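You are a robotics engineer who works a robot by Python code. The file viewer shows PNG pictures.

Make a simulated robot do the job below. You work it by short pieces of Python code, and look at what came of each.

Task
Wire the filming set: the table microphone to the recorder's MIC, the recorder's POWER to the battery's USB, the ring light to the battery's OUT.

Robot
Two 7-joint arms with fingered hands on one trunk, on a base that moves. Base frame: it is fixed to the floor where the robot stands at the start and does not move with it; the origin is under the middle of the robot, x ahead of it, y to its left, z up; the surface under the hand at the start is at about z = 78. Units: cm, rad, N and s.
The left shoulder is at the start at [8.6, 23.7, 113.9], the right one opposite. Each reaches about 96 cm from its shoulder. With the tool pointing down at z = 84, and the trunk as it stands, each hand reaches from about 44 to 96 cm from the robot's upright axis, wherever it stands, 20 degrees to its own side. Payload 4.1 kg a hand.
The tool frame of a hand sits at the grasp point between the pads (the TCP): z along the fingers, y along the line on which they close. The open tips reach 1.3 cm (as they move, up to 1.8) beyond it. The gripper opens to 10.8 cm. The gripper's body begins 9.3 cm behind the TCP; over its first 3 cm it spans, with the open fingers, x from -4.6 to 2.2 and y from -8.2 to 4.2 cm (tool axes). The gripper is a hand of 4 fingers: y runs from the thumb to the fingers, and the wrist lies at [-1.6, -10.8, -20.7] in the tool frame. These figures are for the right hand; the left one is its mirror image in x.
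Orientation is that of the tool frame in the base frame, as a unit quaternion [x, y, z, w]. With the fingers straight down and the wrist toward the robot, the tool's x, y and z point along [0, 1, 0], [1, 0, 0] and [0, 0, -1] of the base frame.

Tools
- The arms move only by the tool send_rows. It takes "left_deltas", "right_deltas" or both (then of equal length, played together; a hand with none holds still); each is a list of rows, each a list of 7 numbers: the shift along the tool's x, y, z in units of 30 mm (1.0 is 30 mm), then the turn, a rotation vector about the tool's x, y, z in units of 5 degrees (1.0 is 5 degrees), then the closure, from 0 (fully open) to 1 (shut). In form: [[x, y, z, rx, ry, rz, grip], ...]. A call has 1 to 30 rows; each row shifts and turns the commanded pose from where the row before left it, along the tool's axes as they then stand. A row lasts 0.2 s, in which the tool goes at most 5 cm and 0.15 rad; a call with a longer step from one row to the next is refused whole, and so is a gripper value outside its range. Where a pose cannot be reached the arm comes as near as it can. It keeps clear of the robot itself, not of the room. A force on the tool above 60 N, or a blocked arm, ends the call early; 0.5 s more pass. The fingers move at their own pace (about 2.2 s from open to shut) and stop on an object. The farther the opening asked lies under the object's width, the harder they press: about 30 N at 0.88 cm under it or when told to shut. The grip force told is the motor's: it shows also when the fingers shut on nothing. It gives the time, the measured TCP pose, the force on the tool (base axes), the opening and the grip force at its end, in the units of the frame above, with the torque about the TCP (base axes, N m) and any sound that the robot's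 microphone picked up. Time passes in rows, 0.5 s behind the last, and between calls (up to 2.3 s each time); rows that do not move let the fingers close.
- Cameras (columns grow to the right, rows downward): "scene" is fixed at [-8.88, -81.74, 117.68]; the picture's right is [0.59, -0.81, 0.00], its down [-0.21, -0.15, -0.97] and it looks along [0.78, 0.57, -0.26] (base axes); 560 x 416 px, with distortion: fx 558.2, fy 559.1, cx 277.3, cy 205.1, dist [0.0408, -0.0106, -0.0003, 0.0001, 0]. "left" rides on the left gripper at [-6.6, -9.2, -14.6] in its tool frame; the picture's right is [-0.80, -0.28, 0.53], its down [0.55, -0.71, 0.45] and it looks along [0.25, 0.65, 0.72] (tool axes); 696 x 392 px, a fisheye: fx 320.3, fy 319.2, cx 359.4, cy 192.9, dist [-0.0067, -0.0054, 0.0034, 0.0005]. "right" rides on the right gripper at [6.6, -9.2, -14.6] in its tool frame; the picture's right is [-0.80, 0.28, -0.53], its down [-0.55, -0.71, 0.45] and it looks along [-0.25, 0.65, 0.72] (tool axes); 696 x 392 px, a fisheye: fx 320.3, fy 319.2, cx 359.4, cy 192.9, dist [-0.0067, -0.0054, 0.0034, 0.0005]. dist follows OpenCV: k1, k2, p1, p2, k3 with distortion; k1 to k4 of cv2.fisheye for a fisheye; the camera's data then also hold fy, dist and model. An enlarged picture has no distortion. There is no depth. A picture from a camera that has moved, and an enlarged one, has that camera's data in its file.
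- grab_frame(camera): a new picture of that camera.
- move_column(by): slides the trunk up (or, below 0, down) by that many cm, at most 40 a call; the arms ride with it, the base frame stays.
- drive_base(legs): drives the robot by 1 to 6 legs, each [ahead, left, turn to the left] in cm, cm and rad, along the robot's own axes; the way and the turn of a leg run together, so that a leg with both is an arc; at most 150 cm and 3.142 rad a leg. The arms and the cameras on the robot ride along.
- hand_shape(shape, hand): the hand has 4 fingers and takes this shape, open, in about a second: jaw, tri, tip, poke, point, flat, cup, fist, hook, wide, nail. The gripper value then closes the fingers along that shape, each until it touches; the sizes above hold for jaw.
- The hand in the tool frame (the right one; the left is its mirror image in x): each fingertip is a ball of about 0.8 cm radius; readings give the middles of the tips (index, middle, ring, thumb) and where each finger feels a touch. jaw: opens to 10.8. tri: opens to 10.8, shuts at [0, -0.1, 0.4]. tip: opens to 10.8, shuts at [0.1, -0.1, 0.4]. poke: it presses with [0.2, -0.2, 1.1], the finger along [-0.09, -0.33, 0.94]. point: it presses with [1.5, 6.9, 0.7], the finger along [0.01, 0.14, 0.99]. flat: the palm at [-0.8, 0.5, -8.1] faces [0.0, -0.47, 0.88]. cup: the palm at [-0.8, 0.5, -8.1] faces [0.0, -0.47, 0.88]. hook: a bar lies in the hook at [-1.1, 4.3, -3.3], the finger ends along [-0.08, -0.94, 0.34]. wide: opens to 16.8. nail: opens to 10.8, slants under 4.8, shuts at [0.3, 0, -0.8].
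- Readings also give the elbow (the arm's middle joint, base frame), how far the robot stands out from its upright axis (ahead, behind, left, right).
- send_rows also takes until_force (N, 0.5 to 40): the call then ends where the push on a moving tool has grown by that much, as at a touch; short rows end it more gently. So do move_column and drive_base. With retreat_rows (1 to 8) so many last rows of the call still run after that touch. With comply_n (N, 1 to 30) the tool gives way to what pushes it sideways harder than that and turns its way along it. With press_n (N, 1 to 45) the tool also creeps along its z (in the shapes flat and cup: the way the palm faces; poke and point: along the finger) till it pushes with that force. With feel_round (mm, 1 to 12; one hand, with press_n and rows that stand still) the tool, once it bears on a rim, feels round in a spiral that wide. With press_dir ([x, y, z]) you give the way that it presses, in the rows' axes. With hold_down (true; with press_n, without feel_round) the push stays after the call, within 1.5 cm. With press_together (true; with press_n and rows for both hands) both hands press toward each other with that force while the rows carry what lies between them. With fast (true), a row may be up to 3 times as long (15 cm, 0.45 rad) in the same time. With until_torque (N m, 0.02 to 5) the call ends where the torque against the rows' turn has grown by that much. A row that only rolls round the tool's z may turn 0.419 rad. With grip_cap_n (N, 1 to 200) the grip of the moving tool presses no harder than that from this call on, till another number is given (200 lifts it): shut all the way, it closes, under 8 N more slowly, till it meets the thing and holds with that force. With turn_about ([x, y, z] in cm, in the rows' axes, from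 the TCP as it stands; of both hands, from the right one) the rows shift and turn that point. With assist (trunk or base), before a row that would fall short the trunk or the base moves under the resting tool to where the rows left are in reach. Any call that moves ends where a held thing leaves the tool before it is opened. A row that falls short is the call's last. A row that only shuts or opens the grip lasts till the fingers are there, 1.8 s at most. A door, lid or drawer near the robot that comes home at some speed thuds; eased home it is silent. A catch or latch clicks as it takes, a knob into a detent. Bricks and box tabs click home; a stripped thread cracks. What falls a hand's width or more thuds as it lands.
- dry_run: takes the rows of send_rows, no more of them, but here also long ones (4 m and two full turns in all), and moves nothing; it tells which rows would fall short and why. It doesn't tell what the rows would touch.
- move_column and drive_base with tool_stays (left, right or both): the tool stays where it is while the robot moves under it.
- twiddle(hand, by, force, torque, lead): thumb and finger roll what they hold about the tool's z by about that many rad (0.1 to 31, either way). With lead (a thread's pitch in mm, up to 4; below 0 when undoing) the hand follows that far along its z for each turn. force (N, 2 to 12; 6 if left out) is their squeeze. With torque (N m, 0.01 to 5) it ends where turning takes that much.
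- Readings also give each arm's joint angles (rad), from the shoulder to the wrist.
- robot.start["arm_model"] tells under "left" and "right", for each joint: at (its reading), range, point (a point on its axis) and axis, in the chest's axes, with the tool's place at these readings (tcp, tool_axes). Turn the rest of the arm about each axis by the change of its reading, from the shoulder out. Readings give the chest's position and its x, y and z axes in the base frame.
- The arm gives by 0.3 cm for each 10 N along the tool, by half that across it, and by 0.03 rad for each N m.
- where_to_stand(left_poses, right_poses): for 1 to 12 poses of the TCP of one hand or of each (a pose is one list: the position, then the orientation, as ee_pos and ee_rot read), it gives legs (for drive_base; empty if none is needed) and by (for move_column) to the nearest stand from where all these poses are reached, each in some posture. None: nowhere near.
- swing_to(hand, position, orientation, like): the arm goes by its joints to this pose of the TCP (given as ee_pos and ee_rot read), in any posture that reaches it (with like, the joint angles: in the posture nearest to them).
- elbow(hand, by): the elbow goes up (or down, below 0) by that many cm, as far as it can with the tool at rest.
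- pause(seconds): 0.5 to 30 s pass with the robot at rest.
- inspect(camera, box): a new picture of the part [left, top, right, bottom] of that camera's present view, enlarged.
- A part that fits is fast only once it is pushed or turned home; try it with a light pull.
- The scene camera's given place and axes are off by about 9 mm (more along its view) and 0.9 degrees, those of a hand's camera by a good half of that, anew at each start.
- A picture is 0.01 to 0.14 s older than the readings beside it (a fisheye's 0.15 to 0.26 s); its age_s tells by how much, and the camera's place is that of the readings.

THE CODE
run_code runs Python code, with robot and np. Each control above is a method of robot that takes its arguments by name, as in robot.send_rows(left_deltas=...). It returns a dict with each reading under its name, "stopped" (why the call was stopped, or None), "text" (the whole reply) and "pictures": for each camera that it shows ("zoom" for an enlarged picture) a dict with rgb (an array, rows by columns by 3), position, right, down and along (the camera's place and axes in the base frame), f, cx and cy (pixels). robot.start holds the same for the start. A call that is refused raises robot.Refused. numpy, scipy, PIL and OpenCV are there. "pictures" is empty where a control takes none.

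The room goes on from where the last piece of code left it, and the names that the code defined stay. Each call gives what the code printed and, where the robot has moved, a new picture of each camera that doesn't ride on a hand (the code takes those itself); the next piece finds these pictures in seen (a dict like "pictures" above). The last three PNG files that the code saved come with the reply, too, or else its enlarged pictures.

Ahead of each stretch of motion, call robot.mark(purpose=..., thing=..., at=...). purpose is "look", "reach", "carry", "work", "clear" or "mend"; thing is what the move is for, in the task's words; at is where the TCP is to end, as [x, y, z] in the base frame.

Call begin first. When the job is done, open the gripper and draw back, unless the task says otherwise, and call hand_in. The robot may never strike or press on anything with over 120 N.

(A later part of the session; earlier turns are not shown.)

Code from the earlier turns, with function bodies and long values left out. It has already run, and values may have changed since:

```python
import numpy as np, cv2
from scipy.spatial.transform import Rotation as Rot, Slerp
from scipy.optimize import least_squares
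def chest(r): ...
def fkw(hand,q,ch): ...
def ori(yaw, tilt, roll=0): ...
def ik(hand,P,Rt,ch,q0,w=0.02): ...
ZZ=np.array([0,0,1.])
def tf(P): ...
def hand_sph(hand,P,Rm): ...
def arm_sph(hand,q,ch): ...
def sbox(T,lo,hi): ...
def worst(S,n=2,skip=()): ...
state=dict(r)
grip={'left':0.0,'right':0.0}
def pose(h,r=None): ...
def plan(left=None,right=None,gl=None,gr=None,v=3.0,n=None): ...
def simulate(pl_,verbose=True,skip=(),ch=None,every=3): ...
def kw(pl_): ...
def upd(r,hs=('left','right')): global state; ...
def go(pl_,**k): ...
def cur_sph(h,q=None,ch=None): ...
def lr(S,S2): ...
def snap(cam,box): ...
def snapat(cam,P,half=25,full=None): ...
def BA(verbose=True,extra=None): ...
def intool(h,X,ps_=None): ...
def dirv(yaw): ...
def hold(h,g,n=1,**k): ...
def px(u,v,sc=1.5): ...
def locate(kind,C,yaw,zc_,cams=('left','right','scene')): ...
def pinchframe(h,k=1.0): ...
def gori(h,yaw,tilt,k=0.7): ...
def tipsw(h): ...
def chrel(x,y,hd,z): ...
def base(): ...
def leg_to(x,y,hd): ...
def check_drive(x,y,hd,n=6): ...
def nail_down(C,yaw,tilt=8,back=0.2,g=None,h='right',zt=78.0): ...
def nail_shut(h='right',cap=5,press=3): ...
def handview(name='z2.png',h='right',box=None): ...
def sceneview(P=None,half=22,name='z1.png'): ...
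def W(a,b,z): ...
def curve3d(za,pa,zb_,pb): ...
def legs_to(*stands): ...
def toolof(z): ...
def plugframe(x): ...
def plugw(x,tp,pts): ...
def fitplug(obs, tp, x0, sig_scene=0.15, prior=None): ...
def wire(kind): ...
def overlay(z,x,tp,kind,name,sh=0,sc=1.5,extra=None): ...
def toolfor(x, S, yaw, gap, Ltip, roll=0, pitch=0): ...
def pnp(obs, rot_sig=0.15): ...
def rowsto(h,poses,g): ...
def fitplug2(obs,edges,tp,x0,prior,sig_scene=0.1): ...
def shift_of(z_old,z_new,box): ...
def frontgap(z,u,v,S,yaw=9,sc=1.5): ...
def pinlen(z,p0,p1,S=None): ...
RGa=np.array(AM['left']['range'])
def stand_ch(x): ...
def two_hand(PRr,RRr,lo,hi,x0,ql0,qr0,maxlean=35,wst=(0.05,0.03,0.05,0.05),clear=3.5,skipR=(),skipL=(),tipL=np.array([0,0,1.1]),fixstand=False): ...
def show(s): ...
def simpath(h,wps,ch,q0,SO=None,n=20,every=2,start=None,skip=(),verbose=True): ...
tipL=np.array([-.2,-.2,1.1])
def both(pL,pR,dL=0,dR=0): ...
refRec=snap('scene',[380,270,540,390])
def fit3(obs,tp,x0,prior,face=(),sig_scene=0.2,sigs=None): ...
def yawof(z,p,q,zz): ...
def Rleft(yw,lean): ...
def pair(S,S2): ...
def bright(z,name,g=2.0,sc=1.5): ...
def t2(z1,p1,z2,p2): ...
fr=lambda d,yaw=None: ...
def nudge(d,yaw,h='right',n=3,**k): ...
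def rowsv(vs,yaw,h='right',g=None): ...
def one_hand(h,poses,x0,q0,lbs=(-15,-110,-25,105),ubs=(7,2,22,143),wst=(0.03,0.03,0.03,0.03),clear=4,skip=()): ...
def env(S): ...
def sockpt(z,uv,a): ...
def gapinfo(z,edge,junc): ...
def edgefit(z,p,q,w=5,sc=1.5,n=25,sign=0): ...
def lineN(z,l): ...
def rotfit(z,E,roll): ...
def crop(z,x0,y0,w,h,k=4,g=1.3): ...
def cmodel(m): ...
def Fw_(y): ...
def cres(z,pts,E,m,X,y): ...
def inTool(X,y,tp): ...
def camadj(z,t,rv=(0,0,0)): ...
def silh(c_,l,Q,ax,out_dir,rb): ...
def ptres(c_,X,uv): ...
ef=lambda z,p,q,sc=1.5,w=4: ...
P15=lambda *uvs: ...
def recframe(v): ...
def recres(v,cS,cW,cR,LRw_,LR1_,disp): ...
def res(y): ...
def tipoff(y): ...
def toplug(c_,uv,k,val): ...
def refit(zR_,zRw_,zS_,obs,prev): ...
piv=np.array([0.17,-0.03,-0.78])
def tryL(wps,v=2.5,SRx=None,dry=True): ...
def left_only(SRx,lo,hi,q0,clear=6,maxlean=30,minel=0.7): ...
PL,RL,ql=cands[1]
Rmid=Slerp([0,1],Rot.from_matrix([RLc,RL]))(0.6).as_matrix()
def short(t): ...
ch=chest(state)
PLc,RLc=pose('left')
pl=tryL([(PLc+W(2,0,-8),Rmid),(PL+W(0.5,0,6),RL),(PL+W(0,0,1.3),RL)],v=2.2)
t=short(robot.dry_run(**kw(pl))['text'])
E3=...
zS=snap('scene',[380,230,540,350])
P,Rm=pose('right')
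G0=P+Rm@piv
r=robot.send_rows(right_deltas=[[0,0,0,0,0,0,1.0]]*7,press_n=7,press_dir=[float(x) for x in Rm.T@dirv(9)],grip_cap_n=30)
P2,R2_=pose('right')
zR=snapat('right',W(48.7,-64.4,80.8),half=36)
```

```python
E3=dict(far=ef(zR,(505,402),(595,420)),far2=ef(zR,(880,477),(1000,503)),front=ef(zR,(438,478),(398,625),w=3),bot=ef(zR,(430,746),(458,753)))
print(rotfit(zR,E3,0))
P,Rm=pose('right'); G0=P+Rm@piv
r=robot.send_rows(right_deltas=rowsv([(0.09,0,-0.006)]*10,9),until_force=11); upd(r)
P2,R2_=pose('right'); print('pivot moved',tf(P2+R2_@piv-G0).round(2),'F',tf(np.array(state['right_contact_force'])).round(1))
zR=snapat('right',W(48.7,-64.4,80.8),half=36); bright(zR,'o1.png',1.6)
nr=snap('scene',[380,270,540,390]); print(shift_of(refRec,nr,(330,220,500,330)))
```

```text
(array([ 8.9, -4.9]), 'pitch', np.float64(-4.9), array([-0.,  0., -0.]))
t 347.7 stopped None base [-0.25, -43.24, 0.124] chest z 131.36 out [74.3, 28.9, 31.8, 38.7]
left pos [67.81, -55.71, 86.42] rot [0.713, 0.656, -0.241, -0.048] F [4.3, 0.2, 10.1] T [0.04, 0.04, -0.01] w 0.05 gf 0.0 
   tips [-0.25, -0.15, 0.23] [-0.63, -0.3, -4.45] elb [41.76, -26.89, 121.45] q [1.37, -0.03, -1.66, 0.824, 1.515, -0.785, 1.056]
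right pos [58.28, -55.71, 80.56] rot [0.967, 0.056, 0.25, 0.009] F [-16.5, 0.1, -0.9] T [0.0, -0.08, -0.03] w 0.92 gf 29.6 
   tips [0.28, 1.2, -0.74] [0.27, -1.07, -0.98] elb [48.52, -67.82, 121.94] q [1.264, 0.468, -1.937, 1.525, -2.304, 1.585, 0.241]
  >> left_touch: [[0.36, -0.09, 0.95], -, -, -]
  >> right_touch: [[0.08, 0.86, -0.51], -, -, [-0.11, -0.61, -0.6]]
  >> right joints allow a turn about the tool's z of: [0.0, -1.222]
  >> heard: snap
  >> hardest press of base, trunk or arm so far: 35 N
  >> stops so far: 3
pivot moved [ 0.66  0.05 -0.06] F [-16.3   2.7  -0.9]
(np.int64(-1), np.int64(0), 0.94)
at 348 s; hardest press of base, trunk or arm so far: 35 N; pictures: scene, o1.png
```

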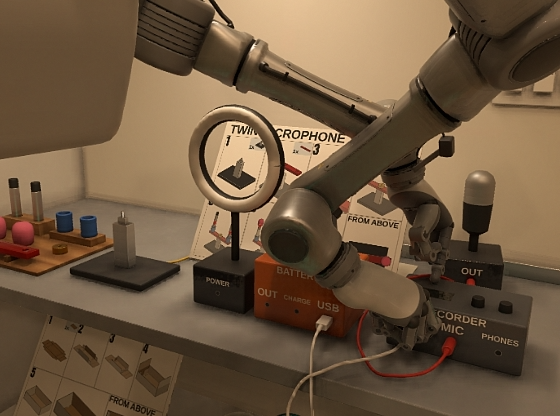

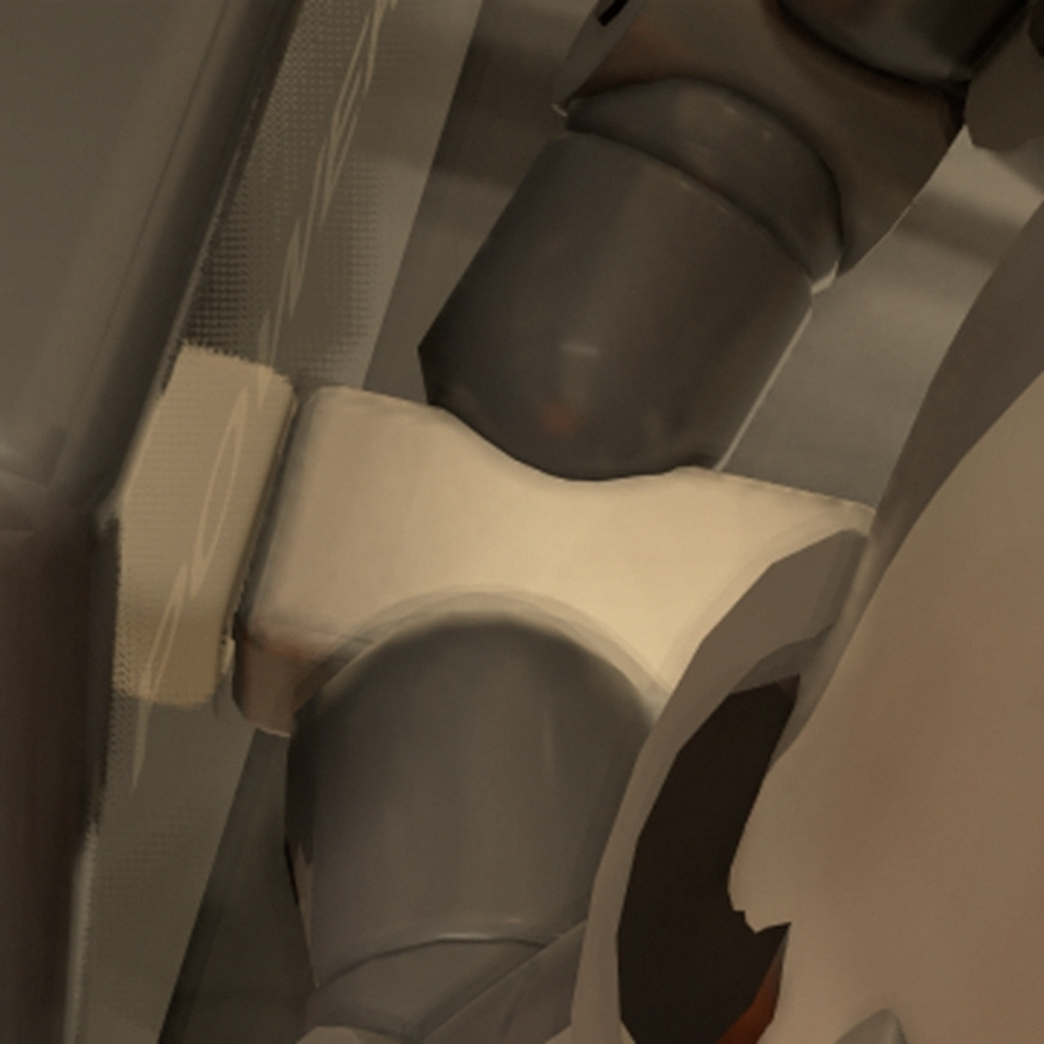

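```python
P,Rm=pose('right')
robot.mark(purpose='work',thing="light pull on the USB-C plug in the recorder's POWER",at=[float(x) for x in P+W(-0.3,0,0)])
r=robot.send_rows(right_deltas=rowsv([(-0.125,0.008,0)]*8+[(0,0,0)]*2,9),until_force=21); upd(r)
print('moved',tf(pose('right')[0]-P).round(2),'F',tf(np.array(state['right_contact_force'])).round(1))
zR=snapat('right',W(48.7,-64.4,80.8),half=36); bright(zR,'o1.png',1.6)
```

```text
t 350.2 stopped None base [-0.24, -43.24, 0.124] chest z 131.44 out [74.4, 28.9, 31.9, 38.7]
left pos [67.86, -55.73, 85.41] rot [0.712, 0.656, -0.245, -0.05] F [3.2, 0.3, 13.6] T [-0.01, 0.19, 0.01] w 0.05 gf 0.0 
   tips [-0.5, -1.17, -0.28] [-0.63, -0.3, -4.45] elb [41.35, -27.76, 120.86] q [1.354, -0.049, -1.656, 0.785, 1.518, -0.785, 1.03]
right pos [58.03, -55.75, 80.46] rot [0.966, 0.056, 0.253, 0.009] F [8.0, 1.0, -0.9] T [0.0, 0.06, 0.0] w 0.74 gf 29.9 
   tips [0.28, 1.2, -0.74] [0.21, -1.08, -0.91] elb [48.64, -67.84, 122.02] q [1.264, 0.469, -1.939, 1.545, -2.311, 1.595, 0.258]
  >> left_mean force: [2.89, 0.19, 12.35]
  >> left_touch: [[0.11, -1.3, 0.46], -, -, -]
  >> right_mean force: [7.77, 1.23, -0.59]
  >> right_touch: [[0.15, 0.81, -0.63], -, -, [0.1, -0.57, -0.73]]
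  >> right joints allow a turn about the tool's z of: [0.0, -1.222]
  >> hardest press of base, trunk or arm so far: 35 N
  >> stops so far: 3
moved [-0.25 -0.   -0.1 ] F [ 8.1 -0.3 -0.9]
at 350 s; hardest press of base, trunk or arm so far: 35 N; pictures: scene, o1.png
```

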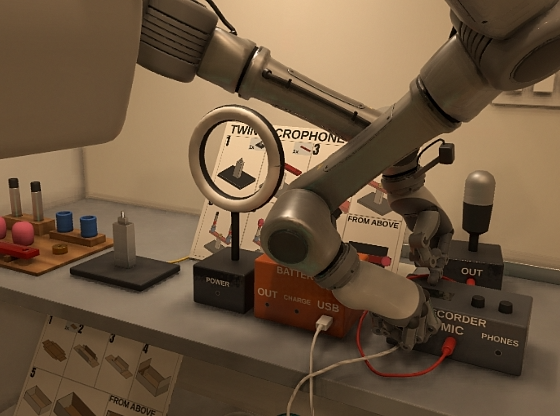

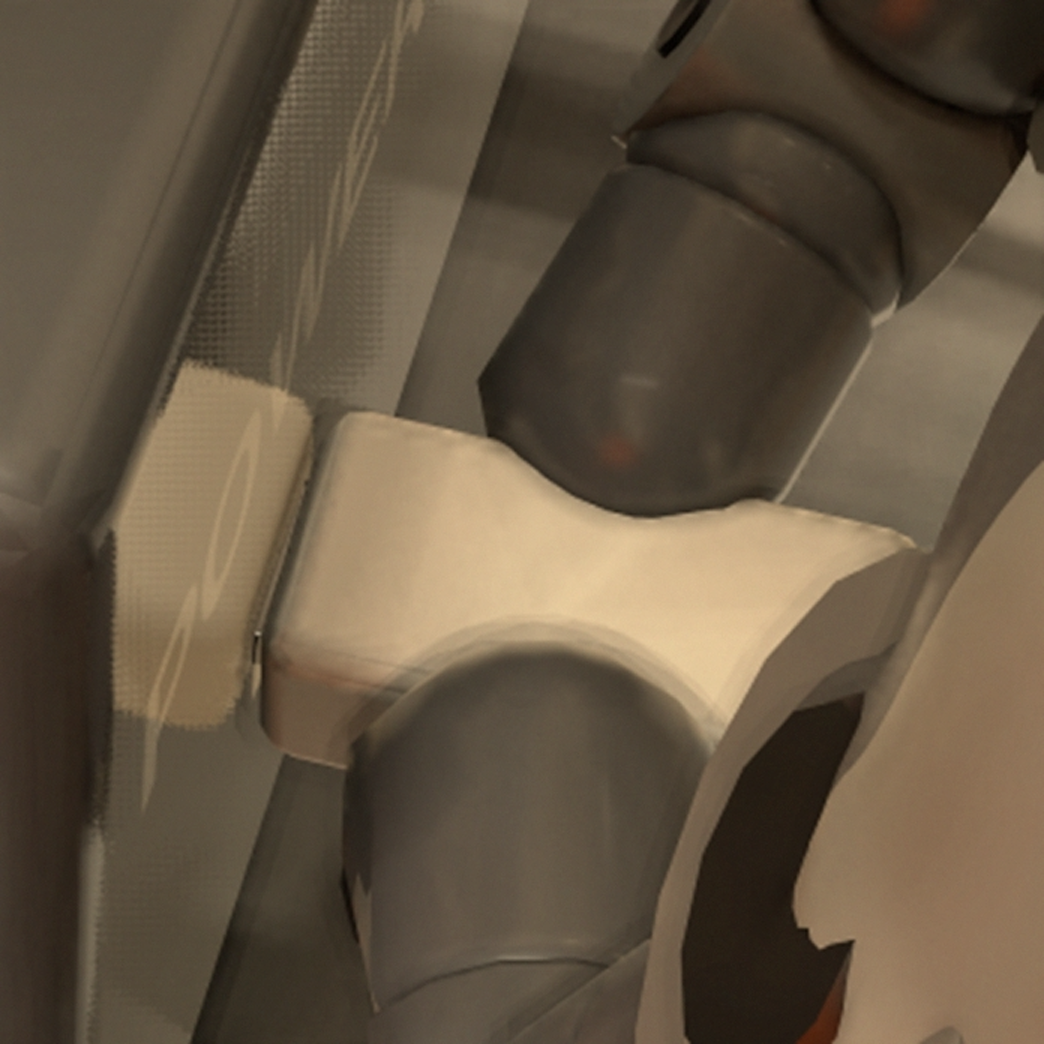

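```python
P,Rm=pose('right'); Pl_,Rl_=pose('left')
robot.mark(purpose='clear',thing="let go of the USB-C plug and the recorder",at=[float(x) for x in P+W(0.2,0,0)])
r=robot.send_rows(right_deltas=rowsv([(0.18,0,0)]*2+[(0,0,0)],9),left_deltas=rowsv([(0,0,0.7),(0.1,0,1.2),(0.1,0,1.2)],9,'left')); upd(r)
r=robot.send_rows(right_deltas=[[0,0,0,0,0,0,0.8]]); grip['right']=0.8; upd(r,('right',))
zR=snapat('right',W(48.7,-64.4,80.8),half=36); bright(zR,'o1.png',1.6)
```

```text
t 351.5 stopped None base [-0.25, -43.24, 0.124] chest z 131.42 out [74.3, 28.9, 31.6, 38.8]
left pos [67.86, -55.71, 87.95] rot [0.713, 0.656, -0.244, -0.05] F [0.0, -0.2, 0.3] T [0.01, 0.01, -0.05] w 0.05 gf 0.0 
   tips [-0.16, 0.05, 0.39] [-0.63, -0.3, -4.45] elb [42.47, -25.7, 122.68] q [1.393, 0.007, -1.646, 0.895, 1.492, -0.806, 1.101]
right pos [58.05, -55.8, 80.45] rot [0.966, 0.056, 0.251, 0.009] F [-1.6, -1.1, -0.3] T [0.03, 0.01, -0.04] w 0.81 gf 13.6 
   tips [0.45, 1.15, -0.67] [0.16, -1.25, -0.88] elb [48.64, -67.84, 122.02] q [1.265, 0.469, -1.939, 1.541, -2.309, 1.593, 0.255]
  >> right_touch: [[0.39, 0.77, -0.78], -, -, [0.11, -0.63, -0.95]]
  >> left joints allow a turn about the tool's z of: [0.524, -0.349]
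  >> right joints allow a turn about the tool's z of: [0.175, -1.222]
  >> hardest press of base, trunk or arm so far: 35 N
  >> stops so far: 3
t 353.0 stopped None base [-0.24, -43.24, 0.124] chest z 131.42 out [74.3, 28.9, 31.6, 38.7]
right pos [58.02, -55.73, 80.48] rot [0.966, 0.057, 0.251, 0.009] F [0.9, -0.5, 0.0] T [-0.01, 0.01, -0.01] w 2.1 gf 0.3 
   tips [0.15, 1.92, -0.69] [-0.04, -1.91, -0.87] elb [48.56, -67.76, 122.09] q [1.265, 0.469, -1.939, 1.541, -2.309, 1.593, 0.255]
  >> left_mean force: [-0.2, -0.04, -0.11]
  >> right_mean force: [-0.41, -0.46, -0.04]
  >> right joints allow a turn about the tool's z of: [0.175, -1.222]
  >> hardest press of base, trunk or arm so far: 35 N
  >> stops so far: 3
at 353 s; hardest press of base, trunk or arm so far: 35 N; pictures: scene, o1.png
```

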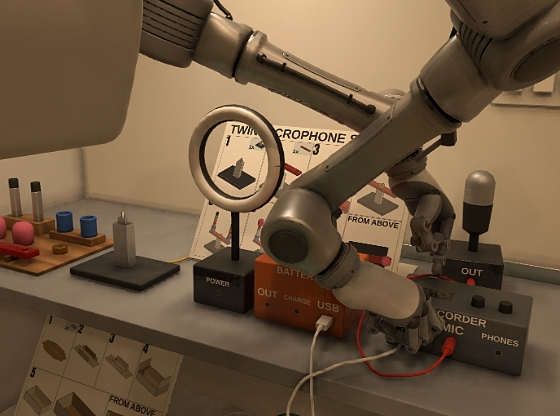

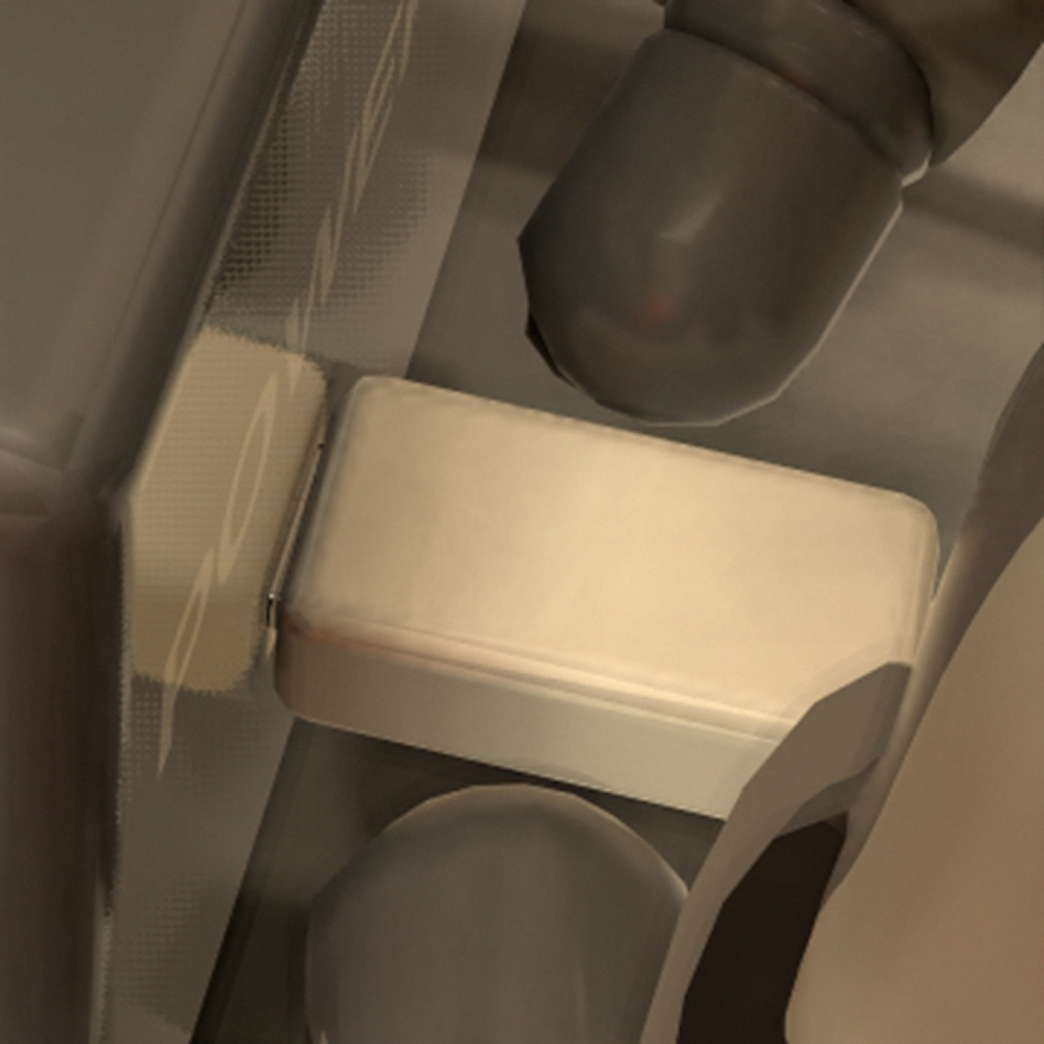

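```python
def gp(a,b,z,yaw,tilt): R_=ori(yaw,tilt); return W(a,b,z)-R_@np.array([0.15,0,-0.85]),R_
posesY=[gp(72.5,7.2,78.85,59,20),gp(62,2,110,40,40),gp(54,-15,102,15,35),gp(46.3,-42.8,81.1,9,24),gp(46.2,-33.5,81.1,9,24),gp(70,-8,78.85,25,20)]
for x0 in ([0,-12,14,125],[4,-5,10,125],[0,-20,20,130]):
    xs=one_hand('right',posesY,np.array(x0,float),np.array([1.2,0.5,-1.9,1.5,-2.3,1.3,0.0]),ubs=(7,2,35,143),skip=('table',))
```

```text
cost 0.13 stand [  0.6  -8.1  15.5 126.1]
   [ 1.35  0.04 -1.75  0.71 -2.26  1.05 -0.86] elb [ 46. -16. 116.] [(1.6, 'cup1', 11), (2.9, 'board', 10), (4.1, 'cup2', 11)]
   [ 1.85  0.45 -1.64  1.73 -2.1   1.66 -0.07] elb [ 49. -25. 139.] [(19.7, 'post', 7), (21.1, 'ring', 8), (21.5, 'card', 1)]
   [ 1.87  0.52 -1.95  1.99 -1.84  1.66  0.48] elb [ 49. -28. 140.] [(4.3, 'ring', 1), (9.8, 'post', 9), (15.8, 'ringpole', 7)]
   [ 1.23  1.04 -2.07  2.1  -2.47  1.54  0.37] elb [ 43. -53. 124.] [(0.8, 'bat', 0), (1.5, 'ringbase', 9), (3.4, 'ring', 16)]
   [ 1.25  0.8  -2.01  2.05 -2.31  1.66  0.47] elb [ 47. -45. 121.] [(0.8, 'ringbase', 0), (2.6, 'bat', 1), (3.7, 'ring', 16)]
   [ 1.38  0.23 -1.88  0.96 -2.06  1.34 -0.36] elb [ 49. -23. 119.] [(2.4, 'card', 5), (4.0, 'ring', 22), (5.4, 'post', 15)]
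cost 0.11 stand [  2.2  -2.6  10.2 126.4]
   [ 1.37  0.07 -1.78  0.86 -2.3   1.05 -0.81] elb [ 47. -16. 117.] [(1.6, 'cup1', 11), (2.9, 'board', 10), (4.1, 'cup2', 11)]
   [ 1.83  0.47 -1.62  1.83 -2.15  1.66 -0.07] elb [ 49. -25. 140.] [(19.7, 'post', 7), (21.1, 'ring', 8), (21.5, 'card', 1)]
   [ 1.85  0.55 -1.95  2.07 -1.92  1.66  0.47] elb [ 49. -28. 140.] [(4.3, 'ring', 1), (9.8, 'post', 9), (15.8, 'ringpole', 7)]
   [ 1.32  1.02 -2.21  2.07 -2.51  1.42  0.36] elb [ 41. -50. 126.] [(0.8, 'bat', 0), (1.5, 'ringbase', 9), (3.4, 'ring', 16)]
   [ 1.27  0.83 -2.06  2.06 -2.39  1.6   0.41] elb [ 45. -45. 122.] [(0.8, 'ringbase', 0), (2.6, 'bat', 1), (3.7, 'ring', 16)]
   [ 1.36  0.26 -1.85  1.06 -2.15  1.35 -0.36] elb [ 49. -23. 119.] [(2.4, 'card', 5), (4.0, 'ring', 22), (5.4, 'post', 15)]
cost 0.17 stand [ -1.   -9.3  22.1 128.4]
   [ 1.26  0.13 -1.65  0.7  -2.36  1.06 -0.87] elb [ 46. -17. 116.] [(1.6, 'cup1', 11), (2.9, 'board', 10), (4.1, 'cup2', 11)]
   [ 1.8   0.53 -1.69  1.75 -2.12  1.66 -0.02] elb [ 50. -24. 141.] [(19.7, 'post', 7), (21.1, 'ring', 8), (21.5, 'card', 1)]
   [ 1.8   0.59 -2.    2.   -1.87  1.66  0.53] elb [ 50. -27. 140.] [(4.3, 'ring', 1), (9.8, 'post', 9), (15.8, 'ringpole', 7)]
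   [ 1.15  1.08 -2.08  2.06 -2.48  1.5   0.44] elb [ 45. -51. 125.] [(0.8, 'bat', 0), (1.5, 'ringbase', 9), (3.4, 'ring', 16)]
   [ 1.14  0.88 -1.96  2.02 -2.36  1.66  0.48] elb [ 47. -45. 121.] [(0.8, 'ringbase', 0), (2.6, 'bat', 1), (3.7, 'ring', 16)]
   [ 1.29  0.33 -1.82  0.95 -2.12  1.35 -0.35] elb [ 49. -23. 119.] [(2.4, 'card', 5), (4.0, 'ring', 22), (5.4, 'post', 15)]
at 353 s; hardest press of base, trunk or arm so far: 35 N; pictures: none, as the robot has not moved
```

```python
fdir=np.array([0.09,-0.33,0.94])
def two_hand2(PRr,RRr,lo,hi,x0,ql0,qr0,maxslant=25,wst=(0.05,0.05,0.05,0.05),clear=6.5,envc=3,fix=False,n=1,seed=0):
    def parts(y):
        ch=stand_ch(y[:4]); ql,qr=y[4:11],y[11:18]; pr,Rr,_,_=fkw('right',qr,ch); pl_,Rl,_,_=fkw('left',ql,ch)
        return ql,qr,pr,Rr,pl_,Rl,np.r_[hand_sph('right',pr,Rr),arm_sph('right',qr,ch)],np.r_[hand_sph('left',pl_,Rl),arm_sph('left',ql,ch)]
    def res(y):
        ql,qr,pr,Rr,pl_,Rl,SR,SL=parts(y); t=tf(pl_+Rl@tipL)
        d=(np.linalg.norm(SR[:,None,:3]-SL[None,:,:3],axis=2)-SR[:,None,3]-SL[None,:,3]); D=env(SL)
        eL=np.min([v for k,v in D.items() if k not in ('ringbase','bat','handle')],axis=0); eL2=np.min([D[k] for k in ('ringbase','bat','handle')],axis=0)[11:]; eR=np.min([v for k,v in env(SR[18:]).items()],axis=0)
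        sl=np.degrees(np.arccos(-(Rl@fdir)[2]/np.linalg.norm(fdir))); lim=lambda q:np.maximum(0,0.35-np.minimum(q-RGa[:,0],RGa[:,1]-q))
        return np.r_[5*(pr-PRr),100*Rot.from_matrix(Rr@RRr.T).as_rotvec(),5*(t-np.clip(t,lo,hi)),0.5*max(0,sl-maxslant),np.maximum(0,clear-d.min(0)),np.maximum(0,np.r_[np.full(11,1.5),np.full(len(eL)-11,envc)]-eL),np.maximum(0,envc-eL2),np.maximum(0,4-eR),10*lim(ql),10*lim(qr),10*max(0,0.6-ql[3]),(y[:4]-x0)*np.array(wst),0.15*(ql-ql0),0.5*(qr-qr0)]
    lb=np.r_[-15,-110,-25,105,RGa[:,0],RGa[:,0]]; ub=np.r_[7,0,40,143,RGa[:,1],RGa[:,1]]
    if fix: lb[:4]=np.array(x0)-1e-3; ub[:4]=np.array(x0)+1e-3
    rng=np.random.default_rng(seed); out=[]
    for k in range(n):
        y0=np.r_[x0,ql0+(k>0)*rng.normal(0,0.5,7),qr0]
        r=least_squares(res,np.clip(y0,lb+1e-4,ub-1e-4),bounds=(lb,ub),x_scale=np.r_[10,10,10,10,np.full(14,.3)],max_nfev=50)
        ql,qr,pr,Rr,pl_,Rl,SR,SL=parts(r.x)
        out.append(dict(cost=r.cost,y=r.x,PL=pl_,RL=Rl,lr=pair(SR,SL),wl=worst(SL,3,('ringbase','bat','table')),wr=worst(SR[18:],1),lean=np.degrees(np.arccos(-(Rl@fdir)[2]/np.linalg.norm(fdir))),eL=tf(SL[22,:3]),eR=tf(SR[22,:3])))
    return sorted(out,key=lambda s:s['cost'])
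import time; t0=time.time()
PRr,RRr=posesY[4]
solR=two_hand2(PRr,RRr,np.array([53,-31,84.6]),np.array([57.5,-29.5,84.6]),np.array([1.5,-6,12,126.]),np.array([0.8,0.3,-1.2,1.5,1.0,-1.0,0.3]),np.array([1.25,0.8,-2.01,2.05,-2.31,1.66,0.47]),n=4)
for s in solR: show(s); print('    tip',tf(s['PL']+s['RL']@tipL).round(1),'z',tf(s['RL'][:,2]).round(2))
print(time.time()-t0)
```

```text
0.05 stand [  3.  -8.   9. 124.] L [ 57.9 -29.3  85.7] lean 5 ytool [-0.1 -0.9  0.4] LR (7.2, 17, 16) [(1.5, 'ring', 2), (2.2, 'ringpole', 1), (3.0, 'post', 16)] [(4.0, 'ring', 6)] 
    ql [ 0.93  0.15 -0.89  1.3   1.64 -1.   -0.82] elb [ 43.  14. 102.] qr [ 1.38  0.67 -2.05  2.07 -2.24  1.65  0.48] elb [ 47. -45. 121.]
    tip [ 57.5 -29.5  84.6] z [-0.2  -0.36 -0.91]
0.06 stand [  3.  -8.   7. 124.] L [ 58.2 -29.1  85.4] lean 25 ytool [ 0.3 -0.9  0.3] LR (6.5, 17, 16) [(4.1, 'post', 16), (4.1, 'ringpole', 0), (4.4, 'card', 14)] [(4.0, 'ring', 6)] 
    ql [ 0.87  0.23 -0.95  1.37  1.65 -0.8  -0.34] elb [ 43.  17. 101.] qr [ 1.37  0.65 -2.05  2.07 -2.26  1.66  0.48] elb [ 47. -45. 121.]
    tip [ 57.5 -29.5  84.6] z [-0.4  -0.45 -0.8 ]
0.07 stand [  5.  -5.   7. 126.] L [ 58.1 -29.1  85.4] lean 25 ytool [ 0.3 -0.9  0.4] LR (6.5, 17, 16) [(3.0, 'post', 16), (4.1, 'ringpole', 0), (4.7, 'card', 14)] [(4.0, 'ring', 6)] 
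    ql [ 0.83  0.2  -1.    1.37  1.63 -0.68 -0.37] elb [ 44.  18. 102.] qr [ 1.3   0.7  -2.07  2.08 -2.36  1.66  0.48] elb [ 47. -45. 121.]
    tip [ 57.5 -29.5  84.6] z [-0.37 -0.5  -0.78]
33.92 stand [ -8.  -0. -25. 118.] L [ 54.6 -31.1  86.1] lean 27 ytool [1.  0.2 0. ] LR (5.0, 16, 13) [(-2.1, 'ring', 12), (-0.5, 'ringpole', 12), (5.7, 'handle', 16)] [(14.9, 'ring', 8)] 
    ql [ 1.85  0.3  -2.23  1.46  1.6  -1.24  2.18] elb [ 40. -11. 128.] qr [ 1.21  0.34 -1.32  1.51 -2.62  1.7  -0.65] elb [ 15. -47. 107.]
    tip [ 54.4 -31.1  85. ] z [-0.05  0.25 -0.97]
27.23113226890564
at 353 s; hardest press of base, trunk or arm so far: 35 N; pictures: none, as the robot has not moved
```

```python
stY=np.array([3,-7,9,125.]); chY=stand_ch(stY)
PRr,RRr=posesY[3]
solB=two_hand2(PRr,RRr,np.array([55.5,-45,87.6]),np.array([57.8,-41.3,87.6]),stY,solR[1]['y'][4:11],np.array([1.3,1.0,-2.1,2.07,-2.45,1.5,0.37]),n=2,maxslant=40)
for s in solB: show(s); print('    tip',tf(s['PL']+s['RL']@tipL).round(1),'z',tf(s['RL'][:,2]).round(2))
SRs=[]; q=np.array([1.35,0.04,-1.75,0.8,-2.26,1.05,-0.86])
for Pp,Rp in posesY:
    q,e=ik('right',Pp,Rp,chY,q,w=0.2); S_=cur_sph('right',q,chY); SRs.append(S_); print(q.round(2),round(e,2),tf(S_[22,:3]).round(0),worst(S_[11:],2,('table',)))
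for ql in ([-0.3,0.15,-0.3,2.0,1.6,-0.8,-0.3],[0.0,0.15,-0.4,1.9,1.6,-0.8,-0.3],[-0.4,0.2,-0.5,2.0,1.6,-0.7,-0.3],[0.1,0.2,-0.5,2.0,1.6,-0.9,-0.3]):
    ql=np.array(ql); S_=cur_sph('left',ql,chY); p_,R_,_,_=fkw('left',ql,chY)
    print(tf(p_).round(0),'z',tf(R_[:,2]).round(1),'y',tf(R_[:,1]).round(1),'elb',tf(S_[22,:3]).round(0),[lr(S_,s) for s in SRs],worst(S_,3))
print(robot.start['left_joint angles'] if 'left_joint angles' in robot.start else '', robot.start.get('left_ee_pos'),robot.start.get('chest position'))
```

```text
0.37 stand [  5. -13.   2. 125.] L [ 58.7 -41.4  88.3] lean 40 ytool [ 0.2 -1.  -0.1] LR (9.9, 17, 16) [(2.4, 'ring', 17), (2.6, 'card', 15), (4.3, 'handle', 0)] [(7.3, 'ring', 7)] 
    ql [ 1.25  0.08 -1.2   0.99  1.84 -1.02 -0.06] elb [ 51.  -2. 114.] qr [ 1.31  0.7  -2.02  2.07 -2.38  1.66  0.37] elb [ 44. -56. 121.]
    tip [ 57.8 -41.3  87.6] z [-0.59 -0.03 -0.81]
0.97 stand [  7.  -7.   7. 126.] L [ 58.2 -40.7  88.5] lean 28 ytool [-0.1 -0.7  0.7] LR (7.9, 16, 2) [(1.7, 'ring', 2), (2.3, 'card', 15), (2.3, 'handle', 0)] [(6.8, 'ring', 7)] 
    ql [ 1.02  0.06 -1.14  1.06  2.51 -0.58 -1.57] elb [ 48.   9. 106.] qr [ 1.26  0.91 -2.12  2.16 -2.5   1.6   0.42] elb [ 45. -54. 122.]
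    tip [ 57.8 -41.3  87.6] z [-0.15 -0.72 -0.68]
[ 1.39 -0.05 -1.74  0.73 -2.27  1.07 -0.88] 0.0 [ 46. -17. 116.] [(1.6, 'cup1', 0), (4.1, 'cup2', 0)]
[ 1.82  0.36 -1.52  1.73 -2.15  1.73 -0.13] 0.0 [ 49. -26. 137.] [(19.4, 'ring', 11), (23.0, 'post', 1)]
[ 1.64  0.51 -1.62  2.01 -2.01  1.97  0.34] 0.0 [ 50. -34. 131.] [(9.3, 'ring', 1), (15.0, 'post', 1)]
[ 1.28  0.97 -2.06  2.12 -2.47  1.56  0.33] 0.0 [ 42. -54. 123.] [(3.4, 'ring', 5), (4.0, 'bat', 1)]
[ 1.26  0.74 -1.96  2.07 -2.34  1.72  0.41] 0.0 [ 46. -47. 119.] [(3.7, 'ring', 5), (4.8, 'ringbase', 0)]
[ 1.34  0.17 -1.71  1.   -2.22  1.45 -0.41] 0.01 [ 49. -25. 116.] [(1.0, 'ring', 11), (4.7, 'post', 15)]
[42. -8. 83.] z [-0.1 -1.  -0.2] y [ 0.9 -0.1  0.3] elb [ 1. 21. 88.] [11.1, 24.3, 17.3, 21.7, 14.6, 9.3] [(-1.0, 'table', 15), (1.6, 'board', 12), (1.7, 'standbase', 7)]
[ 48. -15.  88.] z [-0.2 -0.9 -0.2] y [ 0.8 -0.3  0.5] elb [13. 21. 87.] [4.5, 17.6, 8.2, 15.7, 8.1, 2.1] [(-1.3, 'post', 6), (0.7, 'balls', 15), (1.4, 'board', 15)]
[ 33. -14.  80.] z [-0.2 -1.  -0.2] y [ 1.  -0.2  0.2] elb [-3. 22. 89.] [20.0, 24.5, 22.4, 18.3, 12.3, 18.4] [(-0.5, 'table', 8), (6.7, 'board', 12), (6.8, 'standbase', 8)]
[ 44. -18.  93.] z [-0.4 -0.9 -0.3] y [ 0.6 -0.5  0.6] elb [17. 23. 88.] [1.0, 15.0, 3.1, 9.0, 1.3, 1.6] [(0.8, 'post', 12), (5.3, 'balls', 15), (6.9, 'board', 15)]
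[0.843, 0.604, -0.332, 2.119, 0.639, -2.018, 0.824] [63.87, 21.78, 100.64] [0.42, 0.08, 113.17]
at 353 s; hardest press of base, trunk or arm so far: 35 N; pictures: none, as the robot has not moved
```

```python
def rightset(ch_,verbose=True):
    out=[]; q=np.array([1.35,0.1,-1.8,0.8,-2.26,1.05,-0.86])
    for Pp,Rp in posesY:
        q,e=ik('right',Pp,Rp,ch_,q,w=0.2); S_=cur_sph('right',q,ch_); out.append(S_)
        if verbose: print('  ',q.round(2),round(e,2),tf(S_[22,:3]).round(0),worst(S_[18:],1,('table',)))
    return out
for st_ in ([6,-4,10,129.],[6.5,-2,10,131.]):
    print(st_); SRs=rightset(stand_ch(np.array(st_)))
stY=np.array([6,-4,10,129.]); chY=stand_ch(stY); SRs=rightset(chY,False)
PRr,RRr=posesY[4]
solR2=two_hand2(PRr,RRr,np.array([55,-31,84.6]),np.array([57.2,-29.7,84.6]),stY,solR[2]['y'][4:11],solR[2]['y'][11:],fix=True,maxslant=18)
s=solR2[0]; show(s); print('    tip',tf(s['PL']+s['RL']@tipL).round(1),'z',tf(s['RL'][:,2]).round(2))
qh=s['y'][4:11]; SRall=np.vstack(SRs)
def res(q):
    S_=cur_sph('left',q,chY); d=np.linalg.norm(SRall[:,None,:3]-S_[None,:,:3],axis=2)-SRall[:,None,3]-S_[None,:,3]; e=np.min(list(env(S_).values()),axis=0)
    return np.r_[np.maximum(0,9-d.min(0)),np.maximum(0,7-e),(q-qh)*np.array([1,3,1,1,2,2,2]),10*np.maximum(0,0.35-np.minimum(q-RGa[:,0],RGa[:,1]-q))]
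for q0 in ([-0.3,0.2,-0.3,2.1,1.6,-0.7,-0.3],[0.6,0.3,-0.3,2.1,1.6,-0.7,-0.3],[0.8,0.2,0.0,1.8,1.6,-0.7,-0.3]):
    r=least_squares(res,q0,x_scale=0.3); ql=r.x; S_=cur_sph('left',ql,chY); p_,R_,_,_=fkw('left',ql,chY)
    print(round(r.cost,2),ql.round(2),tf(p_).round(0),'z',tf(R_[:,2]).round(1),'y',tf(R_[:,1]).round(1),'elb',tf(S_[22,:3]).round(0),'wr',tf(S_[15,:3]).round(0),[lr(S_,s_2) for s_2 in SRs],worst(S_,2))
```

```text
[6, -4, 10, 129.0]
   [ 1.34  0.02 -1.82  0.9  -2.34  1.09 -0.71] 0.0 [ 50. -16. 118.] [(7.4, 'ring', 4)]
   [ 1.77  0.39 -1.58  1.88 -2.19  1.76  0.01] 0.0 [ 53. -24. 139.] [(21.7, 'ring', 4)]
   [ 1.56  0.53 -1.69  2.12 -2.07  1.99  0.47] 0.0 [ 54. -32. 132.] [(12.9, 'ring', 6)]
   [ 1.2   0.97 -2.17  2.1  -2.58  1.51  0.43] 0.0 [ 45. -51. 125.] [(7.0, 'ring', 7)]
   [ 1.18  0.76 -2.05  2.07 -2.44  1.68  0.49] 0.0 [ 48. -45. 121.] [(3.5, 'ring', 6)]
   [ 1.28  0.23 -1.78  1.11 -2.26  1.43 -0.3 ] 0.01 [ 52. -25. 118.] [(2.0, 'ring', 4)]
[6.5, -2, 10, 131.0]
   [ 1.31  0.05 -1.85  0.93 -2.37  1.07 -0.67] 0.0 [ 51. -16. 119.] [(8.5, 'ring', 4)]
   [ 1.73  0.42 -1.61  1.94 -2.23  1.77  0.04] 0.0 [ 54. -24. 140.] [(22.4, 'ring', 4)]
   [ 1.5   0.56 -1.72  2.15 -2.13  1.99  0.47] 0.0 [ 54. -32. 132.] [(13.0, 'ring', 6)]
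   [ 1.16  0.99 -2.18  2.05 -2.63  1.47  0.42] 0.0 [ 44. -50. 125.] [(7.2, 'ring', 7)]
   [ 1.14  0.79 -2.07  2.04 -2.51  1.64  0.48] 0.0 [ 47. -44. 122.] [(4.0, 'ring', 6)]
   [ 1.24  0.26 -1.79  1.12 -2.3   1.41 -0.28] 0.01 [ 52. -24. 119.] [(3.0, 'ring', 4)]
0.09 stand [  6.  -4.  10. 129.] L [ 57.8 -29.4  85.5] lean 18 ytool [ 0.2 -0.9  0.4] LR (6.5, 17, 16) [(3.0, 'post', 16), (3.1, 'ringpole', 0), (3.5, 'ring', 2)] [(3.8, 'ring', 6)] 
    ql [ 0.87  0.06 -1.02  1.19  1.7  -0.77 -0.65] elb [ 44.  16. 105.] qr [ 1.16  0.77 -2.03  2.08 -2.46  1.69  0.47] elb [ 48. -46. 120.]
    tip [ 57.2 -29.7  84.6] z [-0.33 -0.44 -0.83]
0.32 [ 0.15  0.07 -1.33  1.06  1.72 -0.77 -0.65] [ 13. -19.  57.] z [-0.8 -0.3 -0.5] y [ 0.3 -0.9 -0. ] elb [19. 20. 91.] wr [27. -2. 66.] [27.6, 21.2, 22.8, 32.1, 26.4, 28.9] [(7.0, 'table', 26), (13.0, 'board', 26)]
0.81 [ 0.92  0.27 -0.18  1.33  2.   -0.88 -0.53] [ 79.  -9. 124.] z [-0.1 -1.  -0.3] y [ 0.5 -0.3  0.8] elb [ 47.  25. 110.] wr [ 77.  14. 120.] [8.9, 8.9, 16.5, 34.2, 34.2, 14.2] [(6.9, 'wall', 8), (8.9, 'lwall', 22)]
0.57 [ 0.9   0.3  -0.26  1.39  1.73 -0.86 -0.66] [ 81.  -9. 118.] z [ 0.1 -0.8 -0.5] y [ 0.3 -0.5  0.8] elb [ 46.  26. 109.] wr [ 77.  14. 120.] [9.0, 9.0, 17.1, 34.2, 34.2, 14.4] [(7.0, 'wall', 8), (8.2, 'lwall', 22)]
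at 353 s; hardest press of base, trunk or arm so far: 35 N; pictures: none, as the robot has not moved
```

```python
stY=np.array([6.3,-3,10,130.]); chY=stand_ch(stY); SRs=rightset(chY,False); SRall=np.vstack(SRs)
def trunkd(S_,st_):
    T=Rot.from_euler('z',-st_[2],degrees=True).apply(S_[:,:3]-W(st_[0],st_[1],0)); return sbox(T,[-16,-15,st_[3]-45],[17,15,st_[3]+15])-S_[:,3]
def res(q):
    S_=cur_sph('left',q,chY); d=np.linalg.norm(SRall[:,None,:3]-S_[None,:,:3],axis=2)-SRall[:,None,3]-S_[None,:,3]; e=np.min(list(env(S_).values()),axis=0)
    return np.r_[np.maximum(0,8-d.min(0)),np.maximum(0,7-e),np.maximum(0,6-trunkd(S_,stY))[np.r_[0:18,23:len(S_)]],np.maximum(0,90-S_[:18,2]),np.maximum(0,tf(S_[:18,:3])[:,0]-55),(q-qh)*np.array([1,2,1,1,1,1,1]),10*np.maximum(0,0.3-np.minimum(q-RGa[:,0],RGa[:,1]-q))]
parks=[]
for q0 in ([-0.3,0.2,-0.3,2.1,1.6,-0.7,-0.3],[0.1,0.1,-0.3,2.1,1.6,-0.7,-0.3],[0.4,0.2,-0.8,2.1,1.6,-0.7,-0.3],[-0.2,0.1,0.0,2.1,1.0,-0.7,0.3]):
    r=least_squares(res,q0,x_scale=0.3); ql=r.x; S_=cur_sph('left',ql,chY); p_,R_,_,_=fkw('left',ql,chY); parks.append(ql)
    print(round(r.cost,2),ql.round(2),tf(p_).round(0),'z',tf(R_[:,2]).round(1),'y',tf(R_[:,1]).round(1),'elb',tf(S_[22,:3]).round(0),'wr',tf(S_[15,:3]).round(0),[lr(S_,s_2) for s_2 in SRs],worst(S_,2))
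print(tf(cur_sph('left',qh,chY)[:,:3]).round(0).tolist(), cur_sph('left',qh,chY)[:,3])
```

```text
1.74 [-0.35  0.19 -0.17  2.15  1.84 -1.22 -0.4 ] [36. -1. 95.] z [-0.3 -0.9 -0.2] y [ 0.8 -0.4  0.5] elb [ 2. 27. 94.] wr [36. 22. 91.] [8.0, 17.6, 12.6, 23.9, 14.6, 8.9] [(6.9, 'balls', 15), (6.9, 'table', 15)]
0.69 [ 1.83  0.28 -0.65  1.55  1.74 -0.78 -0.59] [ 53. -35. 155.] z [ 0.3 -0.7 -0.6] y [-0.6 -0.6  0.5] elb [ 51.  15. 144.] wr [ 55. -13. 164.] [24.7, 8.0, 14.4, 27.6, 28.1, 26.2] [(7.0, 'lamp', 15), (13.9, 'rail', 15)]
20.24 [ 0.08  0.28 -0.65  1.83  2.47 -1.45 -1.5 ] [ 29. -10. 100.] z [-0.6 -0.8 -0. ] y [-0.  0.  1.] elb [19. 30. 93.] wr [43.  6. 90.] [4.8, 16.3, 6.8, 16.5, 7.3, 5.7] [(4.2, 'lwall', 22), (4.3, 'balls', 15)]
2.11 [-0.45  0.06  0.07  2.18  1.79 -0.24 -0.61] [55. 22. 95.] z [ 0.8 -0.6 -0.1] y [0.6 0.6 0.5] elb [-1. 23. 94.] wr [33. 28. 91.] [8.0, 22.7, 24.0, 34.5, 34.5, 15.0] [(7.0, 'balls', 10), (7.0, 'lwall', 15)]
[[59.0, -30.0, 89.0], [59.0, -30.0, 91.0], [61.0, -27.0, 95.0], [60.0, -27.0, 89.0], [61.0, -30.0, 90.0], [62.0, -27.0, 94.0], [62.0, -26.0, 89.0], [62.0, -30.0, 90.0], [64.0, -27.0, 94.0], [58.0, -25.0, 87.0], [59.0, -23.0, 89.0], [60.0, -19.0, 93.0], [63.0, -23.0, 95.0], [63.0, -18.0, 95.0], [64.0, -14.0, 97.0], [65.0, -10.0, 99.0], [55.0, -14.0, 97.0], [55.0, -12.0, 98.0], [15.0, 21.0, 131.0], [22.0, 20.0, 125.0], [29.0, 19.0, 119.0], [36.0, 18.0, 112.0], [44.0, 17.0, 106.0], [48.0, 12.0, 105.0], [52.0, 6.0, 103.0], [56.0, 1.0, 102.0], [60.0, -4.0, 100.0]] [1.1 1.2 1.4 1.1 1.1 1.4 1.1 1.1 1.4 1.3 1.7 2.3 3.5 3.7 4.5 6.5 2.8 2.8 6.5 6.5 6.5 6.5 7.5 5.8 5.8 5.8 5.8]
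at 353 s; hardest press of base, trunk or arm so far: 35 N; pictures: none, as the robot has not moved
```

```python
ch=chest(state); qPark=np.array([-0.3,0.17,-0.2,2.15,1.8,-1.15,-0.4])
Pk,Rk,_,_=fkw('left',qPark,ch); print('park now',tf(Pk).round(0),tf(Rk.T).round(2).tolist())
Pl_,Rl_=pose('left'); P,Rm=pose('right')
sl=Slerp([0,1],Rot.from_matrix([Rl_,Rk]))
wl=[(Pl_+W(0.5,0,6),Rl_),(W(57,-60,104),sl(0.1).as_matrix()),(W(47,-53,116),sl(0.45).as_matrix()),(W(30,-45,110),sl(0.85).as_matrix()),(Pk,Rk)]
wr=[(P+W(-1.2,0,2.0),Rm),(W(42,-66,90),ori(9,29)),(W(39,-72,102),ori(15,28)),(W(42,-74,112),ori(25,25))]
pL=plan(left=wl,v=3.3); pR=plan(right=wr,v=2.5); print(len(pL['left']['rows']),len(pR['right']['rows']))
pb=both(pL,pR); qs=simulate(pb,every=2,skip=('table',)); print(short(robot.dry_run(**kw(pb))['text']))
```

```text
park now [ 26. -44.  97.] [[0.58, -0.07, -0.81], [0.74, -0.38, 0.56], [-0.35, -0.92, -0.17]]
23 17
0  l [ 68. -56.  88.] e0.0 elb[ 42. -27. 122.] [(1.9, 'rec', 0), (5.0, 'ring', 25)] r [ 58. -56.  80.] e0.0 elb[ 49. -68. 122.] [(0.5, 'rec', 0), (2.7, 'bat', 11)] LR 7.7
2  l [ 68. -56.  92.] e0.0 elb[ 43. -25. 125.] [(5.8, 'rec', 0), (6.9, 'ring', 25)] r [ 57. -56.  83.] e0.0 elb[ 49. -69. 123.] [(2.0, 'rec', 0), (4.0, 'bat', 10)] LR 9.7
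4  l [ 68. -54.  98.] e0.0 elb[ 45. -20. 129.] [(9.5, 'ring', 25), (10.6, 'card', 8)] r [ 54. -57.  87.] e0.0 elb[ 49. -71. 126.] [(5.7, 'rec', 0), (7.2, 'bat', 9)] LR 11.1
6  l [ 66. -51. 103.] e0.0 elb[ 44. -13. 132.] [(11.1, 'ring', 26), (14.0, 'card', 7)] r [ 52. -59.  91.] e0.0 elb[ 49. -73. 129.] [(9.6, 'rec', 0), (10.8, 'bat', 9)] LR 11.1
8  l [ 63. -48. 109.] e0.0 elb[ 43.  -6. 134.] [(12.1, 'ring', 13), (18.0, 'handle', 7)] r [ 51. -61.  95.] e0.0 elb[ 49. -76. 133.] [(13.4, 'rec', 0), (14.7, 'knobs', 0)] LR 10.6
10  l [ 59. -47. 114.] e0.0 elb[ 40.   0. 133.] [(12.0, 'ring', 6), (22.0, 'handle', 7)] r [ 50. -64.  99.] e0.0 elb[ 48. -79. 137.] [(17.3, 'rec', 0), (18.2, 'knobs', 0)] LR 10.4
12  l [ 53. -45. 116.] e0.0 elb[ 35.   6. 127.] [(11.2, 'ring', 12), (23.9, 'handle', 7)] r [ 50. -65. 104.] e0.0 elb[ 45. -82. 142.] [(21.3, 'rec', 0), (21.8, 'knobs', 0)] LR 11.2
14  l [ 47. -42. 115.] e0.0 elb[ 28.  10. 119.] [(10.3, 'ring', 8), (23.8, 'handle', 7)] r [ 51. -66. 108.] e0.0 elb[ 42. -86. 147.] [(24.9, 'rec', 0), (25.0, 'knobs', 0)] LR 13.5
16  l [ 41. -41. 113.] e0.0 elb[ 20.  12. 113.] [(12.0, 'ring', 8), (23.7, 'ringpole', 8)] r [ 53. -67. 111.] e0.0 elb[ 39. -88. 149.] [(27.2, 'knobs', 0), (27.4, 'rec', 0)] LR 18.0
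18  l [ 36. -40. 109.] e0.0 elb[ 12.  11. 109.] [(15.3, 'ring', 8), (22.8, 'ringpole', 8)] r [ 53. -67. 112.] e0.0 elb[ 39. -88. 149.] [(27.7, 'knobs', 0), (27.9, 'rec', 0)] LR 21.4
20  l [ 33. -39. 103.] e0.0 elb[  9.  10. 106.] [(17.9, 'ring', 8), (20.3, 'post', 15)] r [ 53. -67. 112.] e0.0 elb[ 39. -88. 149.] [(27.7, 'knobs', 0), (27.9, 'rec', 0)] LR 26.2
22  l [ 32. -39.  98.] e0.0 elb[  9.   9. 105.] [(17.8, 'bat', 8), (18.6, 'ring', 8)] r [ 53. -67. 112.] e0.0 elb[ 39. -88. 149.] [(27.7, 'knobs', 0), (27.9, 'rec', 0)] LR 29.9
23  l [ 32. -39.  97.] e0.0 elb[  9.   9. 104.] [(17.3, 'bat', 8), (18.3, 'ringbase', 15)] r [ 53. -67. 112.] e0.0 elb[ 39. -88. 149.] [(27.7, 'knobs', 0), (27.9, 'rec', 0)] LR 30.7
q end {'left': array([ 0.19,  0.84, -1.24,  2.02,  0.21,  0.51,  1.2 ]), 'right': array([ 1.9 ,  1.26, -1.96,  2.37, -2.1 ,  1.52, -0.2 ])}
OK
at 353 s; hardest press of base, trunk or arm so far: 35 N; pictures: scene
```

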